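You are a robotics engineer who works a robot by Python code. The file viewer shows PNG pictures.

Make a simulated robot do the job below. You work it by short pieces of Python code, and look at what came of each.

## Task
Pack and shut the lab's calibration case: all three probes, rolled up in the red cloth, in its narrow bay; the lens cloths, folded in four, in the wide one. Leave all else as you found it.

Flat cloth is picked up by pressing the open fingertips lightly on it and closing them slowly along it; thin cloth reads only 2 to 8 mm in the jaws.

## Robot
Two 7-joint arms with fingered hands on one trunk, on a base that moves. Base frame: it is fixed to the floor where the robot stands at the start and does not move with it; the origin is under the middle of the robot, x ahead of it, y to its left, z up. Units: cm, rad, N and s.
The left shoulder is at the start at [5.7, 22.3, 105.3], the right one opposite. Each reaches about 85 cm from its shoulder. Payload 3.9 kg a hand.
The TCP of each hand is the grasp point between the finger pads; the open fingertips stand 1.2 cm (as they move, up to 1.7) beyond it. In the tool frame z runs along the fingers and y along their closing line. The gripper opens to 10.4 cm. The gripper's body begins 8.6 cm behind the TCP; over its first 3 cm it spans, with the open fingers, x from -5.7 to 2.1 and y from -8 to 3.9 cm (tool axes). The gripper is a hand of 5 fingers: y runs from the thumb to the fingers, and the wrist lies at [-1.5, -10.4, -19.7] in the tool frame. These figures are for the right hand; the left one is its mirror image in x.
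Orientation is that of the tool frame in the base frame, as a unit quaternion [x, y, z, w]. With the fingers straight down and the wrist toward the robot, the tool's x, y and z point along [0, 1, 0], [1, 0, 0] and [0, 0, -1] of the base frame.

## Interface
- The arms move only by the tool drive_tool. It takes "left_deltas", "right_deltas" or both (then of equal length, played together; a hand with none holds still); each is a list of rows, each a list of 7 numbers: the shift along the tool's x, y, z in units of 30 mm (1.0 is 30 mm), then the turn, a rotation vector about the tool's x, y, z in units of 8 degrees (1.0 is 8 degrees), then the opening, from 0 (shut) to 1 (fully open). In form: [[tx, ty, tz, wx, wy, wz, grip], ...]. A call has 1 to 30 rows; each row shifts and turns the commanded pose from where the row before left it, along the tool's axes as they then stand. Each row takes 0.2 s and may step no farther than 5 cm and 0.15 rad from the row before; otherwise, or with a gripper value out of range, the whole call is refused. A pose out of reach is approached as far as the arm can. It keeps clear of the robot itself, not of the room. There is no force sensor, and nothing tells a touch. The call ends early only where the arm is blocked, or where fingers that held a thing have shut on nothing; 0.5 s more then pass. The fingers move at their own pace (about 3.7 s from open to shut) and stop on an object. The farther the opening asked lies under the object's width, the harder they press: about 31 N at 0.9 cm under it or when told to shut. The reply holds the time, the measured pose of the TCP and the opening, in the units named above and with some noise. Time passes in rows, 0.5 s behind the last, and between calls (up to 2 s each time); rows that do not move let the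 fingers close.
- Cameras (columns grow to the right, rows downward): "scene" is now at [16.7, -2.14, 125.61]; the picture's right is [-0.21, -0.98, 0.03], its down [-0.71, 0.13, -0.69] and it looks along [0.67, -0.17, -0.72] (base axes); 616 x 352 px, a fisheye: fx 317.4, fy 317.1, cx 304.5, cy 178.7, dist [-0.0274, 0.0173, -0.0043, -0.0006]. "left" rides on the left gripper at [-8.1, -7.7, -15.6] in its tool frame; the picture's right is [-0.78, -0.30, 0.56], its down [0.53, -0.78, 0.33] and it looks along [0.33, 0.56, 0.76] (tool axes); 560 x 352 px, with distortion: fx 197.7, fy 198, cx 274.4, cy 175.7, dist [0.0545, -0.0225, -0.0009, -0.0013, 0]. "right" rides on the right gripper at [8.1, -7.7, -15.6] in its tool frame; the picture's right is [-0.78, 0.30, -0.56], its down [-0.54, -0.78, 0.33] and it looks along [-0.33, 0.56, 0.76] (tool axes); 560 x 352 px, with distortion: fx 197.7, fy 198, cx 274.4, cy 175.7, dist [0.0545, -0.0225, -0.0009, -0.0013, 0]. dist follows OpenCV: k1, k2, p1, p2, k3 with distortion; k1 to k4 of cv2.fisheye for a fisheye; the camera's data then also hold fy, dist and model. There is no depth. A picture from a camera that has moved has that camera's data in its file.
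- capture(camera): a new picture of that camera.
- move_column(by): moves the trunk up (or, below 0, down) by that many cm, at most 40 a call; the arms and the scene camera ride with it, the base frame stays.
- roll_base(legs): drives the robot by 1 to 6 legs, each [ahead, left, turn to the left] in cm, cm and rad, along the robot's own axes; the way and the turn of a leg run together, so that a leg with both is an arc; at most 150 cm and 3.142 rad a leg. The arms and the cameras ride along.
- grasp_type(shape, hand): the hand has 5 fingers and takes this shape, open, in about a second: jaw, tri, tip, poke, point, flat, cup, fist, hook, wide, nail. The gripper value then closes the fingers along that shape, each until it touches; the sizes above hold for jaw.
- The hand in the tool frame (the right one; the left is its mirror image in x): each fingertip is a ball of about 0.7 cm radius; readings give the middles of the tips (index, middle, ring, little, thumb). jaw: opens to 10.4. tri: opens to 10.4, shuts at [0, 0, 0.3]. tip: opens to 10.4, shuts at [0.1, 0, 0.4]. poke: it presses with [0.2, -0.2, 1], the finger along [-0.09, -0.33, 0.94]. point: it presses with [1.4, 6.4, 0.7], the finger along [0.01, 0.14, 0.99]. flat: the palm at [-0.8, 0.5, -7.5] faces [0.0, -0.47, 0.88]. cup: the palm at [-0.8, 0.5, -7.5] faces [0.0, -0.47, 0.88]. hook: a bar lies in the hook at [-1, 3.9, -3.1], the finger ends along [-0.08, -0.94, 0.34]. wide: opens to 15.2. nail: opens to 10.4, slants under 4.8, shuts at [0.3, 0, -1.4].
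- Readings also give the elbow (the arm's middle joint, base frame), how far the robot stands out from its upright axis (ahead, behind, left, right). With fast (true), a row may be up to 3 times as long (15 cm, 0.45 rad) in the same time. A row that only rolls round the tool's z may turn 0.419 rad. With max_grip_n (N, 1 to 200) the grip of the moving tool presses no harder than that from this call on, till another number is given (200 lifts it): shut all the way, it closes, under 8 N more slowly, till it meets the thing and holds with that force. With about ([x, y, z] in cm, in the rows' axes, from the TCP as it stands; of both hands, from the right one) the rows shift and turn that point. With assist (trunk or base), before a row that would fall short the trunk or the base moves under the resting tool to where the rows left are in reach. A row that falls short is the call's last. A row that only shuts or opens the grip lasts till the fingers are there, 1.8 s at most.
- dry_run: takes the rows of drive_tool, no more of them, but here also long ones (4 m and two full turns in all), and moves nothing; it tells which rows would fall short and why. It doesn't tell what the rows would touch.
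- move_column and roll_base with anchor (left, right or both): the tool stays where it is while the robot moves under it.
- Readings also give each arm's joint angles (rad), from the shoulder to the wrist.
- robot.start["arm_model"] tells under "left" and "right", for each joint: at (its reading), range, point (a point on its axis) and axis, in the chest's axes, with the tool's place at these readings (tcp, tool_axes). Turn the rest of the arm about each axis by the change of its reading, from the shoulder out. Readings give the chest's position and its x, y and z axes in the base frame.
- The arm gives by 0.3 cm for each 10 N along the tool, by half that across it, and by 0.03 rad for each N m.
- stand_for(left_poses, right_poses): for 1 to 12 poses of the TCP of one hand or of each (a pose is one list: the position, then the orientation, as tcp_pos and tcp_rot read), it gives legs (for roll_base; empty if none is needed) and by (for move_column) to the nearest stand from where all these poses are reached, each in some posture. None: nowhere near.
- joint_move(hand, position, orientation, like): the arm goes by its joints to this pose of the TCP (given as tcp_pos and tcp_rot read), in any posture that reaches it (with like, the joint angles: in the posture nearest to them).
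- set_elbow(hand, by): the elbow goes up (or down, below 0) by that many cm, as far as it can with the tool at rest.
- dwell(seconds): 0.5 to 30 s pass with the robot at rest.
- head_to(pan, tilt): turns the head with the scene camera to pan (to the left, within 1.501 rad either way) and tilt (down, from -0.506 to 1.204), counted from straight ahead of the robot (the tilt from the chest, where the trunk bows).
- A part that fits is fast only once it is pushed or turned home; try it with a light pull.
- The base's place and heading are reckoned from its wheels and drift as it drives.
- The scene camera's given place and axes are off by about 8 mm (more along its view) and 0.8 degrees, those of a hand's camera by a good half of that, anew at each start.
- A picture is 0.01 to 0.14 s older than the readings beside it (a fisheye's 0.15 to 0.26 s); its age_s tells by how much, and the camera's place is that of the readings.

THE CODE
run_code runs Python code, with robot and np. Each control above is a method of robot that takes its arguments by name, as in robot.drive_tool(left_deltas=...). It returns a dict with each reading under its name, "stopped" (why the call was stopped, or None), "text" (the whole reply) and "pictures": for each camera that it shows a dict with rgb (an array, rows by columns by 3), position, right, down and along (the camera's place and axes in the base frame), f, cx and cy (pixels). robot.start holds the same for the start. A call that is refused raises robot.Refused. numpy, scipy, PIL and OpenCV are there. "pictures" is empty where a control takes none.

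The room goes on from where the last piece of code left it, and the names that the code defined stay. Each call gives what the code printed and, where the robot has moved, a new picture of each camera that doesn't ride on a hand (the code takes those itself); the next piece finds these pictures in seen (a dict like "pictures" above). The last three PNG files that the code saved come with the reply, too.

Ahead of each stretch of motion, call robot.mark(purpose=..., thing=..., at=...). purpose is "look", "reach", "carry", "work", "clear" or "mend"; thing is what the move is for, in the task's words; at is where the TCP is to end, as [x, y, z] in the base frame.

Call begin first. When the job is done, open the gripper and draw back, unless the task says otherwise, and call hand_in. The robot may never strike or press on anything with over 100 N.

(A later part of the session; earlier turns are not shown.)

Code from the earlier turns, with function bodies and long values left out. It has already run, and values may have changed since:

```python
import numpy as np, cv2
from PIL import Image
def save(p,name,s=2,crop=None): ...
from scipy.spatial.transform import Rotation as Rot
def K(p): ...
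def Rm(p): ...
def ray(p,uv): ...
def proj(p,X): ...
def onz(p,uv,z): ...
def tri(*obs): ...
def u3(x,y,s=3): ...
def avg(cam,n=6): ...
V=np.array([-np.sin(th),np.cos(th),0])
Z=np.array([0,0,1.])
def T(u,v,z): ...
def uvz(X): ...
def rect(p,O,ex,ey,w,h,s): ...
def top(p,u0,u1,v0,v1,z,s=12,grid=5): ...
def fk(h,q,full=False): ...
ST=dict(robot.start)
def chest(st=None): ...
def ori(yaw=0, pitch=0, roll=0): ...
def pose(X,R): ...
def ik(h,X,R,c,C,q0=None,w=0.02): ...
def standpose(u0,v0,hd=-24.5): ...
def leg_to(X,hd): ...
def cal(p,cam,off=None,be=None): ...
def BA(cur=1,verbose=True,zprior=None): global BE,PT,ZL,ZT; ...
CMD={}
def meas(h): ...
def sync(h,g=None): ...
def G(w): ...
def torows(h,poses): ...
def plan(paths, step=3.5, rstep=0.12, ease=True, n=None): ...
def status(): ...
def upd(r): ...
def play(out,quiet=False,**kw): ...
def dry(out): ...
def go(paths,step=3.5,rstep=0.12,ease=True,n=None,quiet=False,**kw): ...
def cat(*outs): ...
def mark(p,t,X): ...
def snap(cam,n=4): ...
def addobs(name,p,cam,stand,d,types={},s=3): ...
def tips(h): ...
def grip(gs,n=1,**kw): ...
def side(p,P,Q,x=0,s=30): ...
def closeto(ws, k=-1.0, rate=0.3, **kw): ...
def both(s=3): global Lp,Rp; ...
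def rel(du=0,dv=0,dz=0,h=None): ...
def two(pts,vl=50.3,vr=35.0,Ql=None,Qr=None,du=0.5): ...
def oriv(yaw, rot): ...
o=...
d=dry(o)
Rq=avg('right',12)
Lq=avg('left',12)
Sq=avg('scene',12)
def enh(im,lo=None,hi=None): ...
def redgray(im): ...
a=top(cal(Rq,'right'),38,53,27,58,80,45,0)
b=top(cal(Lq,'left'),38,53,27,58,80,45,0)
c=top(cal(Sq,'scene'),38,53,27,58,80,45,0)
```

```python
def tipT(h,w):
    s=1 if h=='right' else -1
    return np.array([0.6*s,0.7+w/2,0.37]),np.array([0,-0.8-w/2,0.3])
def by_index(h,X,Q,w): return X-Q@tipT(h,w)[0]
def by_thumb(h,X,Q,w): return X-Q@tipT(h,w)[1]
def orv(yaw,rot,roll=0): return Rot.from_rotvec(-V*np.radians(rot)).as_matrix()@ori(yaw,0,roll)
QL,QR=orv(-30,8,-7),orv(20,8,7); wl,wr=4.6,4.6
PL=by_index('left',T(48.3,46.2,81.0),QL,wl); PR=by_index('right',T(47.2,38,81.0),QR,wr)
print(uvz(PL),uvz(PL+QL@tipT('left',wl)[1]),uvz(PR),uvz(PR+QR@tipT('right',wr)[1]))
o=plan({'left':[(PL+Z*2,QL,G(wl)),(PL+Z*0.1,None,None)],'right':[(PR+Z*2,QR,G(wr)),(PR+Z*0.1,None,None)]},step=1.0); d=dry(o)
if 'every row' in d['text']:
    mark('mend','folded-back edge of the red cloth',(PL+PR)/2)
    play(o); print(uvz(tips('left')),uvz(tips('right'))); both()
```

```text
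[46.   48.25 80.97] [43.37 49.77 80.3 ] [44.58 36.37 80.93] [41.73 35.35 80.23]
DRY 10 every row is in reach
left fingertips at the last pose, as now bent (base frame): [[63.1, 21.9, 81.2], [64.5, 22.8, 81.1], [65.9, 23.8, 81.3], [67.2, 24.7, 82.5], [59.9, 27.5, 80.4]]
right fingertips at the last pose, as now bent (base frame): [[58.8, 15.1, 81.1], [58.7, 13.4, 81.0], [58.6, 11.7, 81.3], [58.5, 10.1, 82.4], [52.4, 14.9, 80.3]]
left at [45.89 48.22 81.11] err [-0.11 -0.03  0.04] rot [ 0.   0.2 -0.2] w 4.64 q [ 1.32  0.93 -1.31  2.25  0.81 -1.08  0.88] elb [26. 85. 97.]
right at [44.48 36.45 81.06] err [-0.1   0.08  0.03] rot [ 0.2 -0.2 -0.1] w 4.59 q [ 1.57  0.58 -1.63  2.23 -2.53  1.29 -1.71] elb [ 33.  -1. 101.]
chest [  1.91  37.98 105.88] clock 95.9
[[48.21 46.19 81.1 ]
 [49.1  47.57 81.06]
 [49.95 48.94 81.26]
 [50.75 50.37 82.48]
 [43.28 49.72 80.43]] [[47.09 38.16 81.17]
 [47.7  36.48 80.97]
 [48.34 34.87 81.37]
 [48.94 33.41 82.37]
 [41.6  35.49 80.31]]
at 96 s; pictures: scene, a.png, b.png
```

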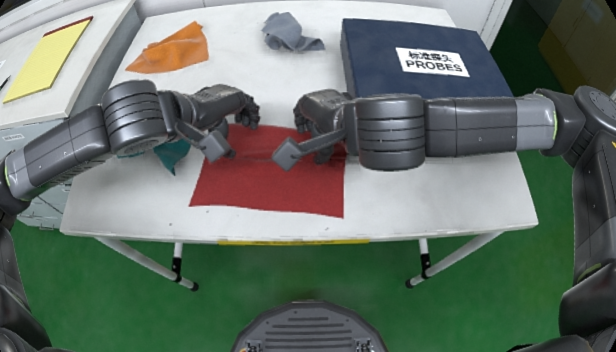

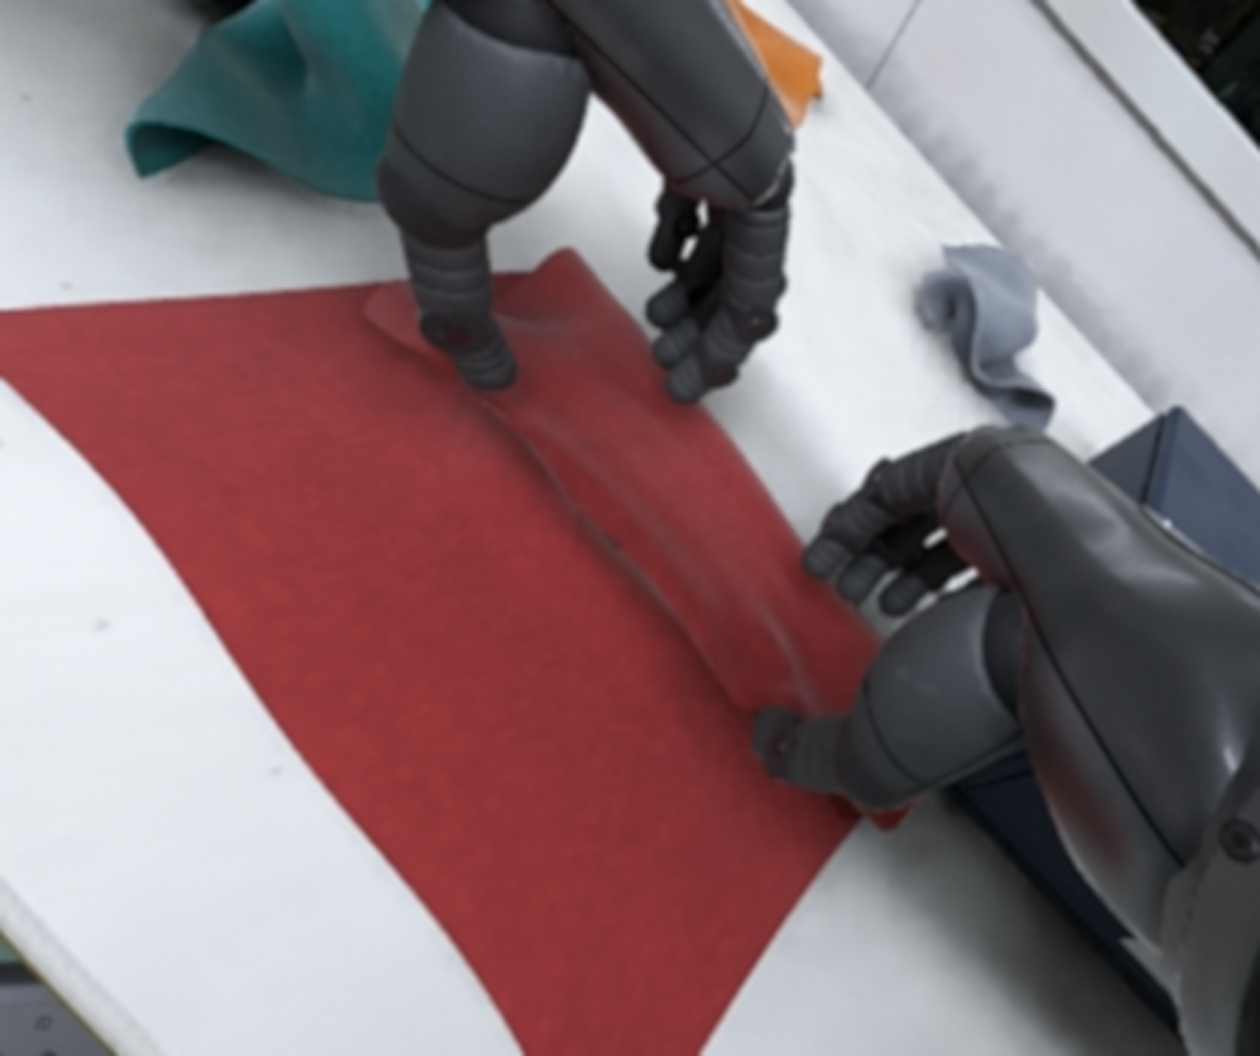

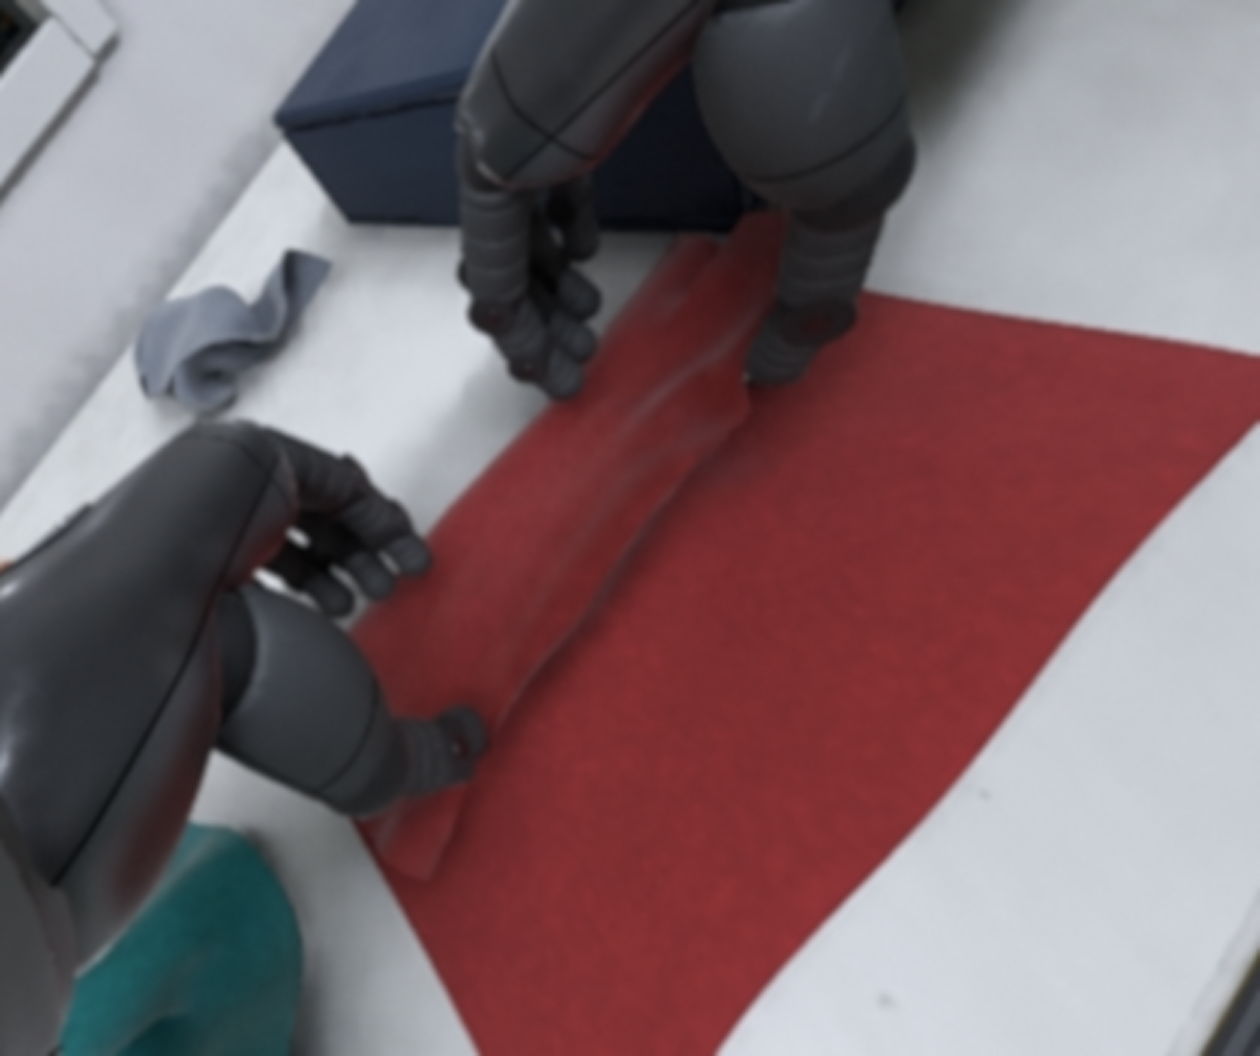

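```python
go({h:[(rel(0,0,-0.4,h),None,None)] for h in('left','right')},n=2,ease=False)
print(uvz(tips('left')),uvz(tips('right'))); both()
```

```text
left at [45.93 48.25 80.7 ] err [-0.08 -0.01  0.03] rot [ 0.   0.2 -0.2] w 4.64 q [ 1.31  0.93 -1.31  2.24  0.8  -1.08  0.88] elb [26. 85. 97.]
right at [44.53 36.45 80.68] err [-0.05  0.08  0.05] rot [ 0.2 -0.2 -0.1] w 4.59 q [ 1.56  0.58 -1.64  2.22 -2.54  1.28 -1.7 ] elb [ 33.  -1. 100.]
chest [  1.92  37.99 105.88] clock 96.5
[[48.25 46.21 80.69]
 [49.13 47.59 80.65]
 [49.98 48.97 80.85]
 [50.78 50.39 82.07]
 [43.31 49.74 80.02]] [[47.15 38.17 80.79]
 [47.75 36.48 80.59]
 [48.4  34.87 80.99]
 [49.   33.42 81.99]
 [41.65 35.49 79.93]]
at 97 s; pictures: scene, a.png, b.png
```

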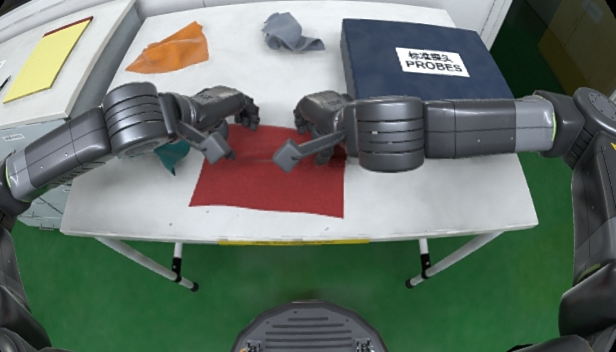

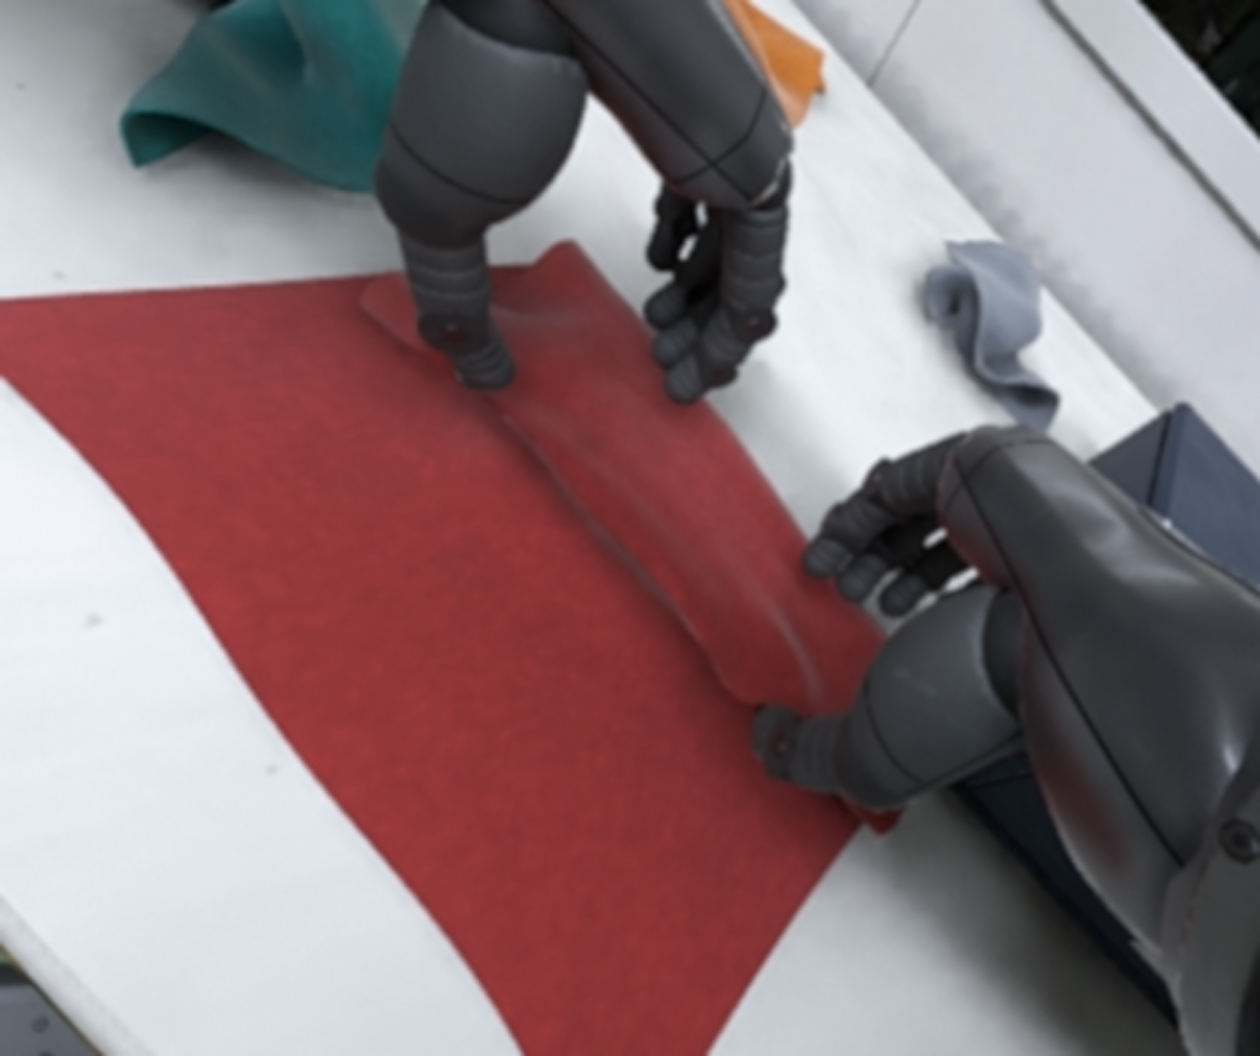

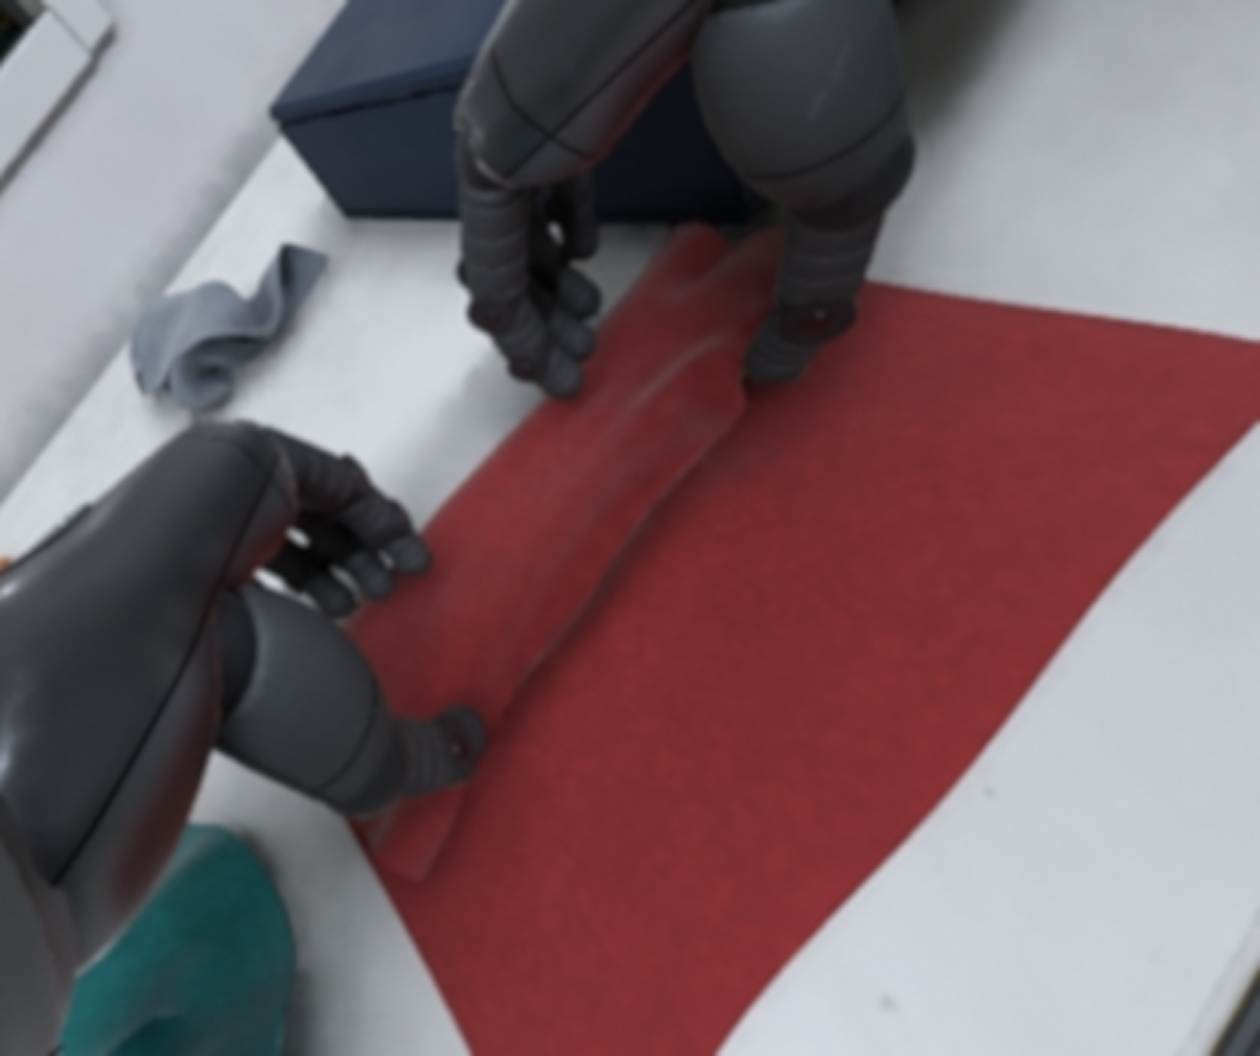

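```python
go({h:[(rel(0,0,-0.3,h),None,None)] for h in('left','right')},n=1,ease=False)
def draw(ws,dz=0,rate=0.3,**kw):
    P={};n=1
    for h,w in ws.items():
        p,Q,g=CMD[h]; i0,t0=tipT(h,g*10.4); i1,t1=tipT(h,w); X=p+Q@t0-Q@t1; X[2]=(p+Q@i0-Q@i1)[2]+dz
        P[h]=[(X,None,G(w))]; n=max(n,int(np.ceil(abs(g*10.4-w)/rate)))
    return go(P,n=n,ease=False,**kw)
draw({'left':2.0,'right':2.0},max_grip_n=10)
print(uvz(tips('left')),uvz(tips('right'))); both()
```

```text
left at [45.92 48.29 80.4 ] err [-0.08  0.04  0.03] rot [ 0.1  0.1 -0.2] w 4.64 q [ 1.3   0.94 -1.31  2.24  0.79 -1.07  0.88] elb [25. 85. 97.]
right at [44.53 36.43 80.39] err [-0.05  0.06  0.06] rot [ 0.3 -0.3 -0.1] w 4.6 q [ 1.56  0.58 -1.64  2.22 -2.55  1.28 -1.7 ] elb [ 33.  -1. 100.]
chest [  1.92  37.97 105.88] clock 97.2
left at [44.81 48.93 80.54] err [-0.08  0.02  0.01] rot [-0.1  0.1 -0.2] w 1.73 q [ 1.29  0.97 -1.31  2.29  0.78 -1.07  0.89] elb [25. 86. 97.]
right at [43.38 35.99 80.72] err [0.01 0.06 0.22] rot [ 0.3 -0.5 -0.1] w 2.18 q [ 1.56  0.6  -1.64  2.27 -2.56  1.31 -1.68] elb [ 33.  -2. 100.]
chest [  1.87  38.   105.88] clock 99.4
[[45.64 47.74 80.43]
 [46.62 49.1  80.4 ]
 [47.36 50.57 80.49]
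 [48.01 52.06 81.65]
 [43.87 49.53 80.29]] [[44.4  37.04 80.63]
 [45.58 35.7  80.48]
 [45.55 33.83 80.72]
 [46.16 32.45 81.8 ]
 [42.22 35.69 80.44]]
at 100 s; pictures: scene, a.png, b.png
```

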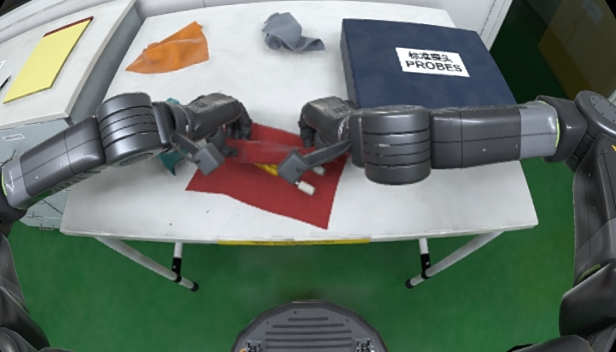

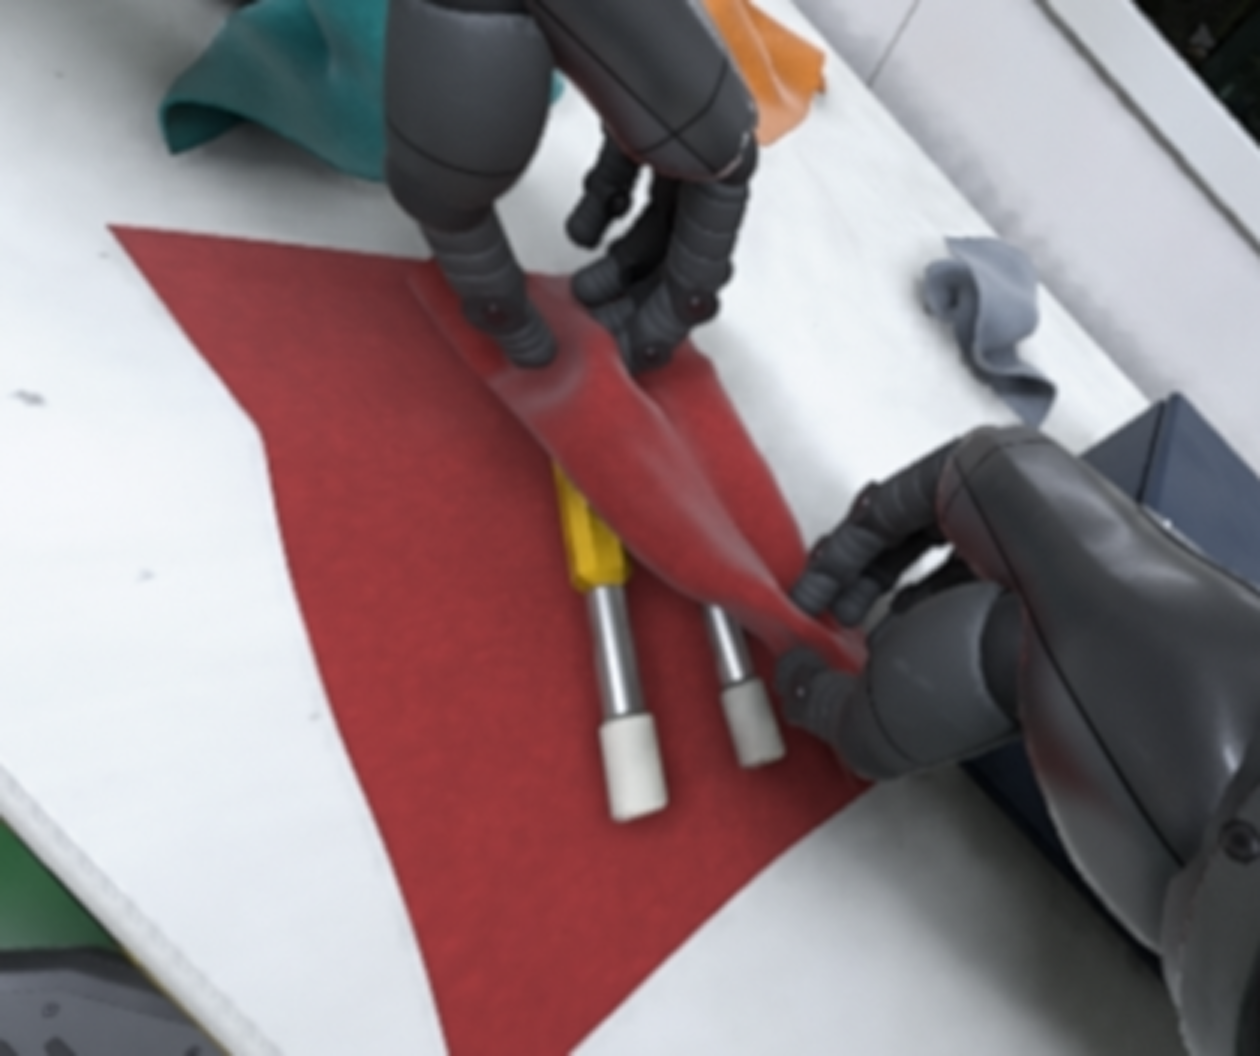

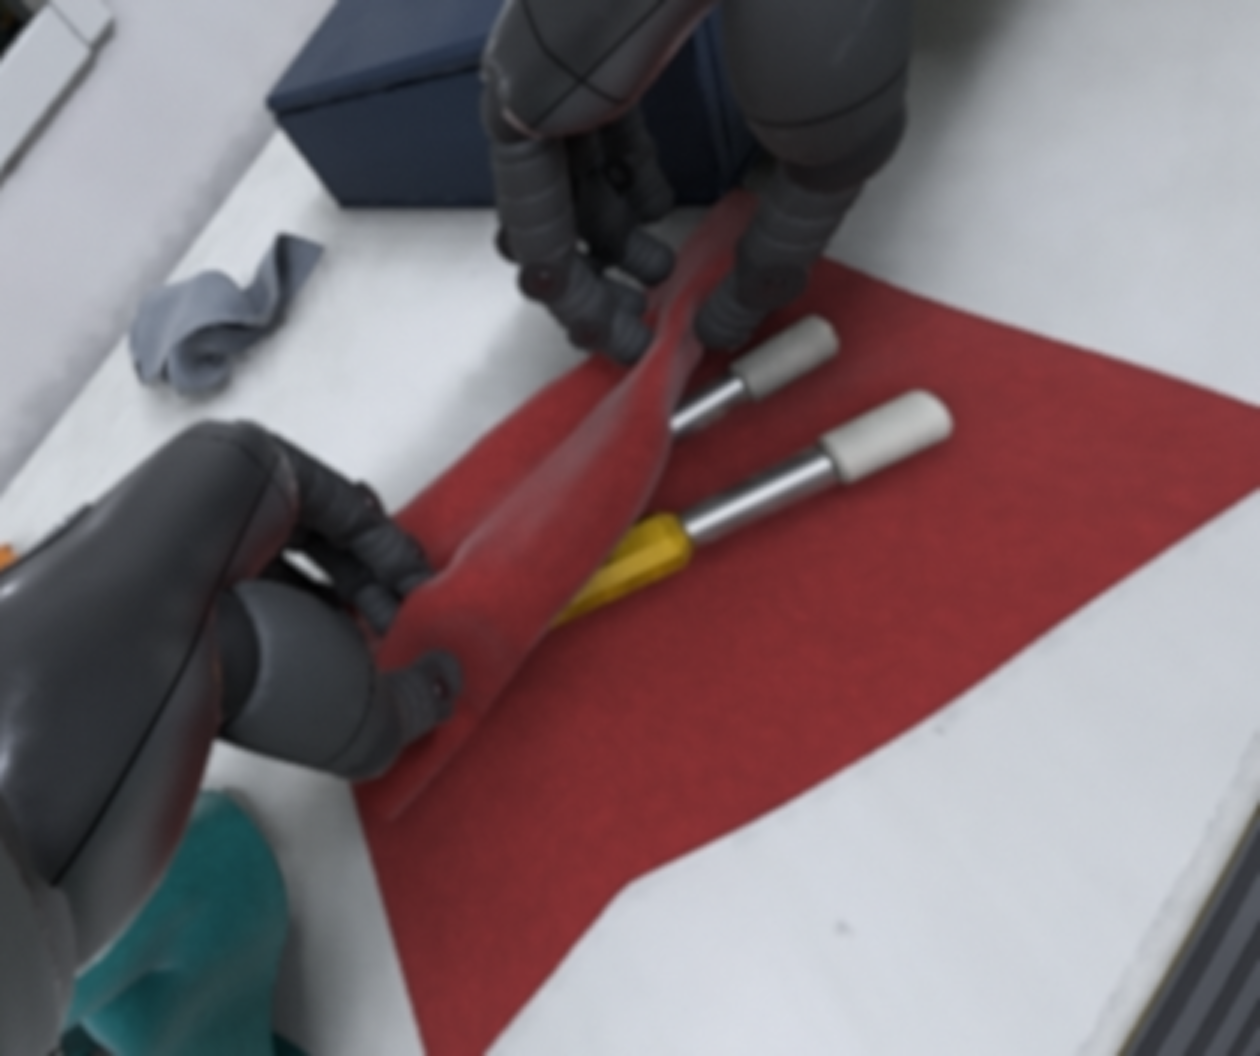

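```python
Sq=avg('scene',6)
Image.fromarray(np.hstack([top(cal(Lp,'left'),26,58,26,62,79,21,2),top(cal(Rp,'right'),26,58,26,62,79,21,2)])).save('c.png')
Image.fromarray(top(cal(Sq,'scene'),26,58,22,66,78.6,28,2)).save('b.png')
Rq=avg('right',10);Lq=avg('left',10)
Image.fromarray(np.hstack([cv2.resize(redgray(Rq['rgb'][60:290,110:330]),None,fx=3.5,fy=3.5,interpolation=cv2.INTER_CUBIC),cv2.resize(redgray(Lq['rgb'][60:290,230:450]),None,fx=3.5,fy=3.5,interpolation=cv2.INTER_CUBIC)])).save('a.png')
```

```text
at 102 s; pictures: c.png, b.png, a.png
```

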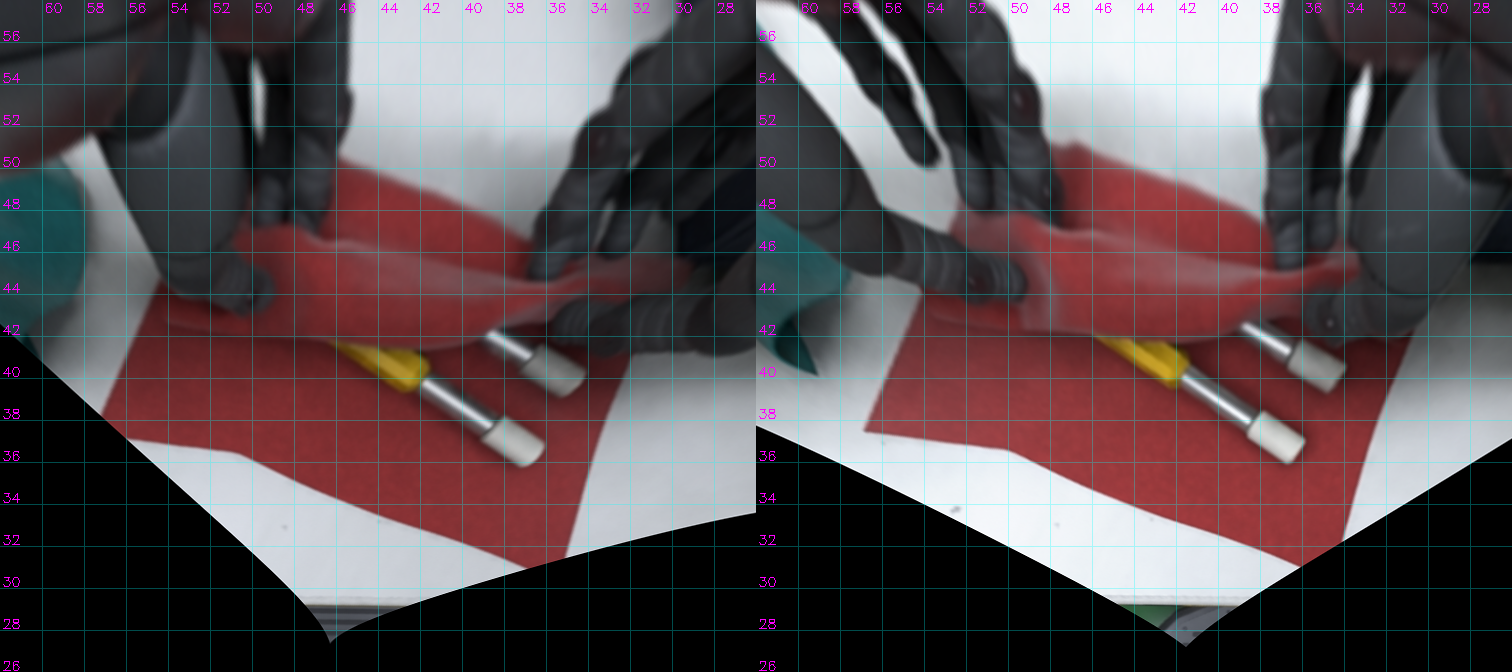

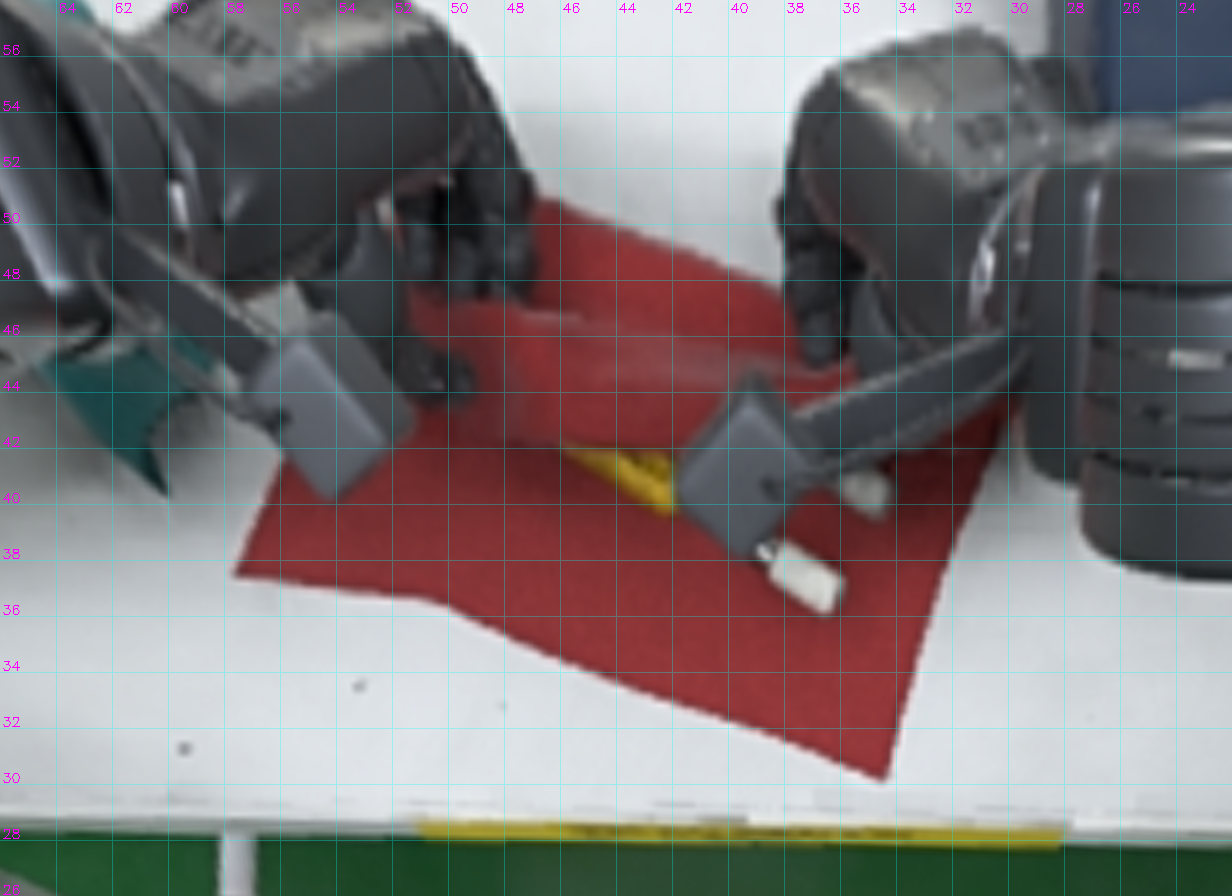

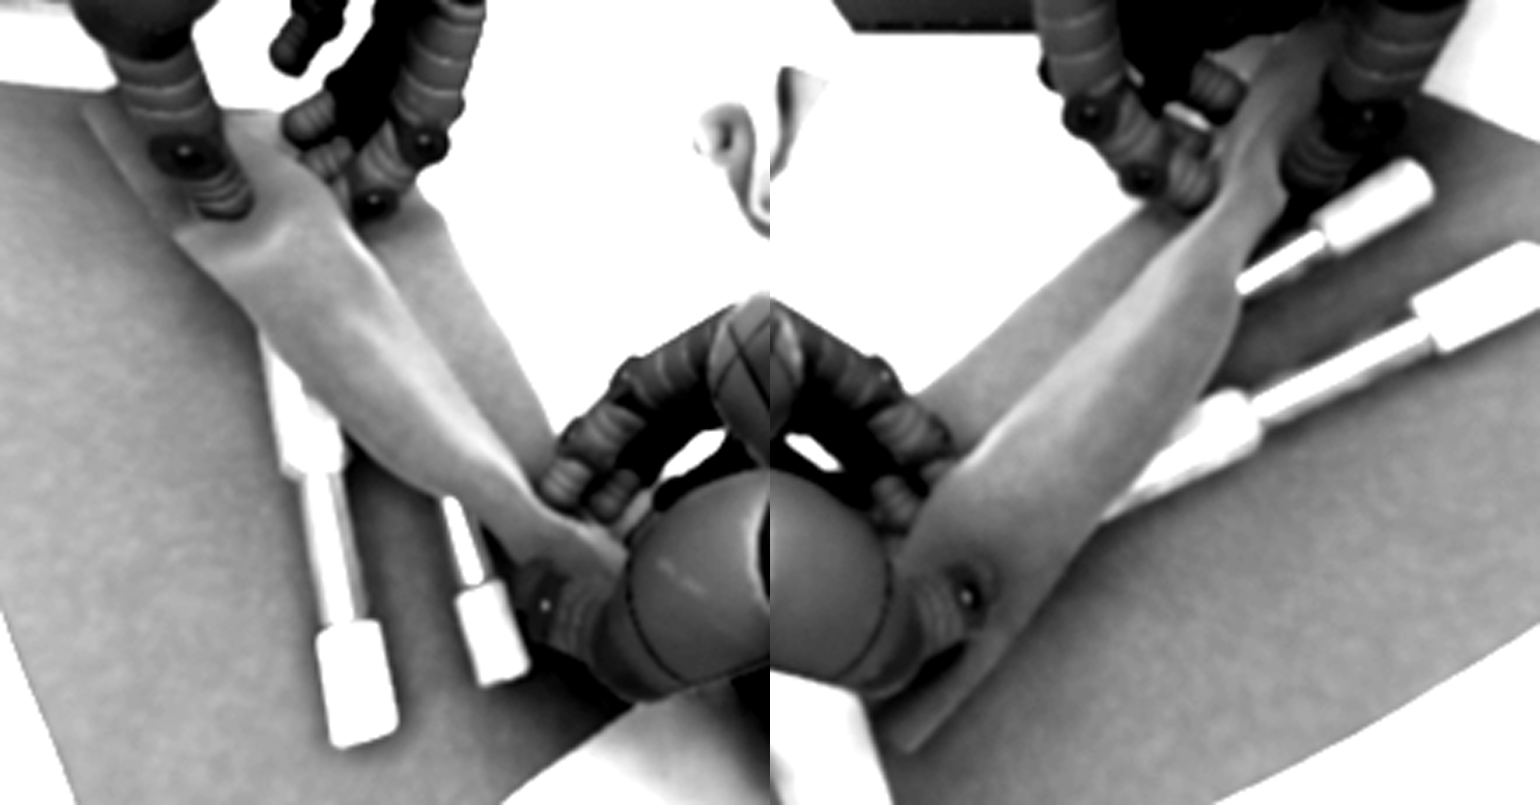

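```python
mark('mend','flap of the red cloth',T(49,42,85))
go({'left':[(rel(0,0,0.1,'left'),None,0)],'right':[(rel(0,0,0.3,'right'),None,0)]},n=5,ease=False,max_grip_n=12)
print(ST['left_fingertips'],ST['right_fingertips'])
go({'left':[(T(46.5,48.8,83),orv(-30,4,-7),None),(T(50,48.8,85),orv(-30,0,-7),None)],'right':[(T(44.5,35.8,83),orv(20,4,7),None),(T(48,35.4,85),orv(20,0,7),None)]},step=0.8)
both()
Sq=avg('scene',4);Image.fromarray(top(cal(Sq,'scene'),26,64,22,66,78.8,24,2)).save('c.png')
```

```text
left at [44.8  48.93 80.67] err [-0.09  0.03  0.04] rot [ 0.1  0.1 -0.2] w 0.99 q [ 1.29  0.97 -1.31  2.29  0.79 -1.07  0.89] elb [25. 86. 97.]
right at [43.28 35.93 80.91] err [-0.1   0.    0.11] rot [ 0.3 -0.4 -0.1] w 0.81 q [ 1.56  0.6  -1.64  2.27 -2.55  1.31 -1.69] elb [ 33.  -2. 100.]
chest [  1.89  37.98 105.88] clock 103.5
[[-0.67, 1.04, 0.3], [1.06, 1.13, 0.32], [2.62, 0.83, -0.01], [4.31, 0.98, -1.22], [-0.09, -0.3, -0.03]] [[0.65, 0.85, 0.27], [-1.07, 1.32, 0.38], [-2.86, 0.59, 0.1], [-4.34, 0.82, -1.25], [0.07, -0.69, 0.24]]
left at [49.88 48.82 85.02] err [-0.12  0.02  0.02] rot [-0.2 -0.2  0.3] w 0.81 q [ 1.45  0.86 -1.24  2.03  1.15 -1.16  0.7 ] elb [28. 84. 99.]
right at [47.93 35.41 85.05] err [-0.07  0.01  0.05] rot [-0.  -0.1  0. ] w 0.44 q [ 1.68  0.6  -1.53  2.05 -2.16  1.22 -1.92] elb [ 33.  -2. 104.]
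chest [  1.96  37.98 105.88] clock 106.4
at 106 s; pictures: scene, a.png, b.png, c.png
```

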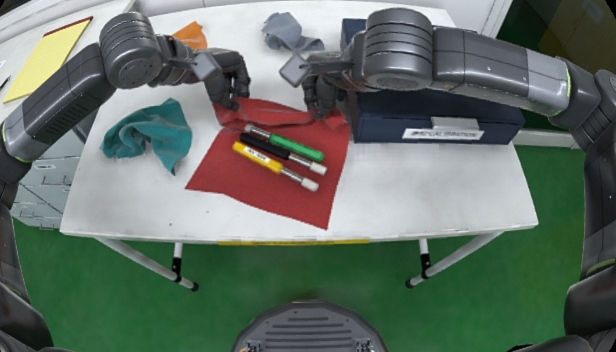

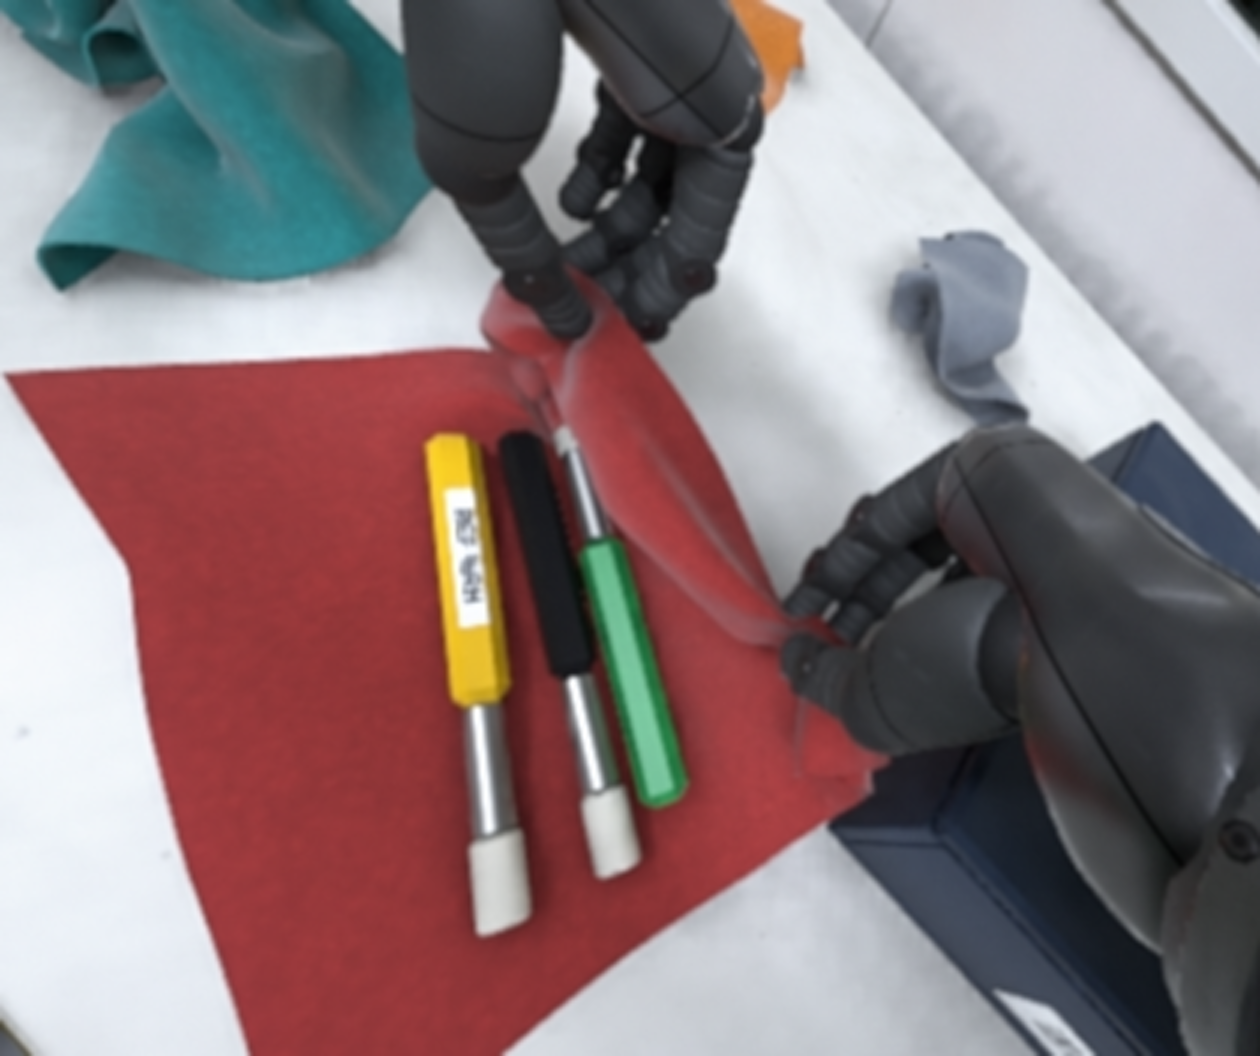

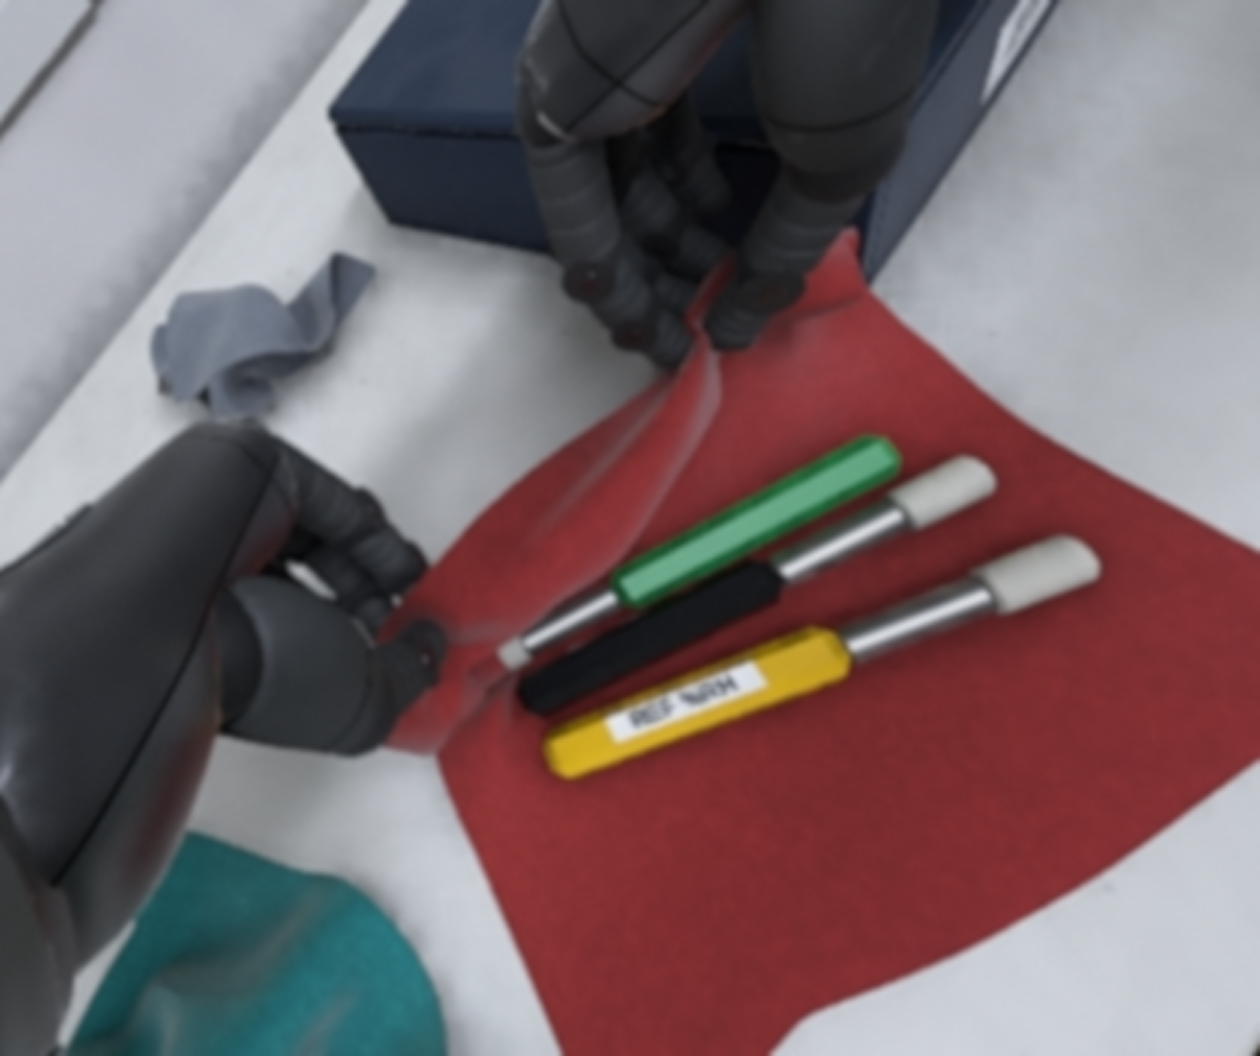

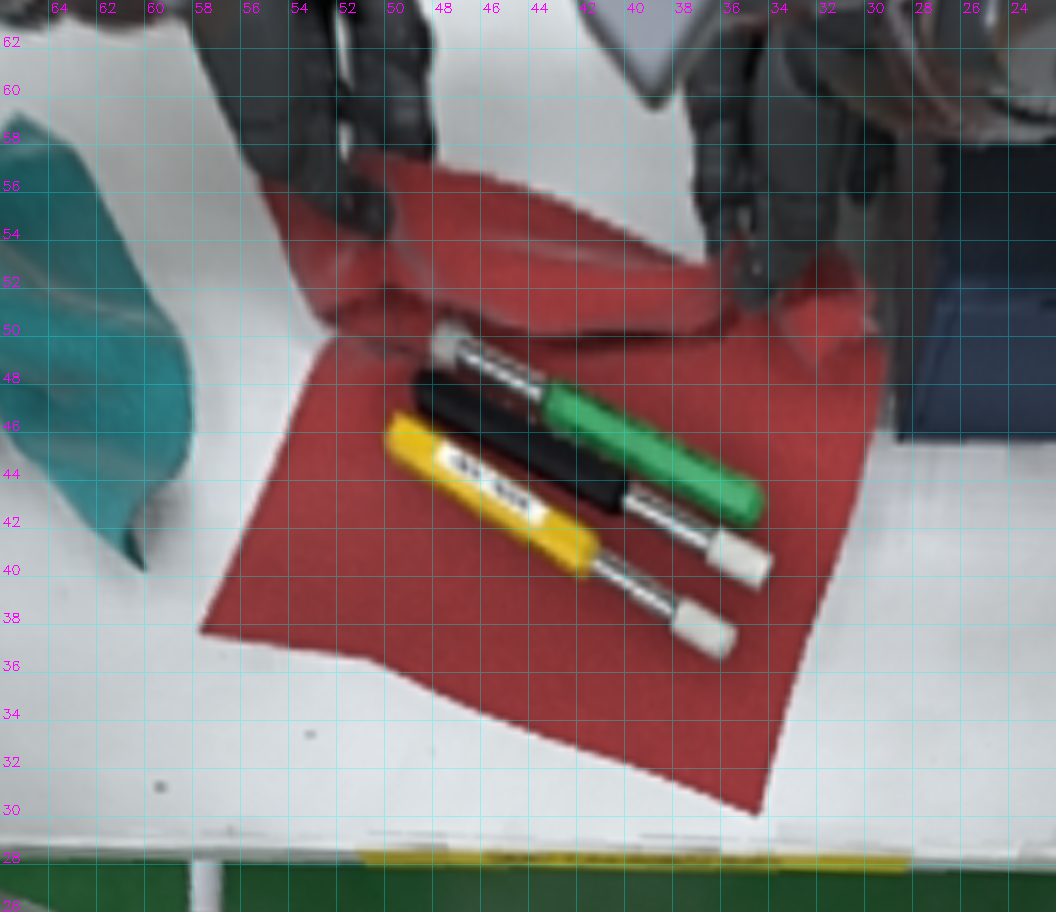

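```python
go({'left':[(T(55.5,50.5,85.5),orv(-28,0,-7),None)],'right':[(T(55.5,36.6,85.5),orv(22,0,7),None)]},step=0.7)
both()
Sq=avg('scene',4);Image.fromarray(top(cal(Sq,'scene'),26,70,22,66,78.8,22,2)).save('c.png')
```

```text
left at [55.48 50.49 85.48] err [-0.02 -0.01 -0.02] rot [-0.2  0.1 -0.3] w 0.81 q [ 1.49  0.81 -1.24  1.81  1.23 -1.13  0.55] elb [ 29.  82. 100.]
right at [55.41 36.6  85.54] err [-0.09  0.    0.04] rot [ 0.3 -0.   0.1] w 0.42 q [ 1.69  0.51 -1.51  1.75 -2.05  1.11 -2.16] elb [ 35.   1. 104.]
chest [  2.04  37.99 105.83] clock 109.6
at 110 s; pictures: scene, a.png, b.png, c.png
```

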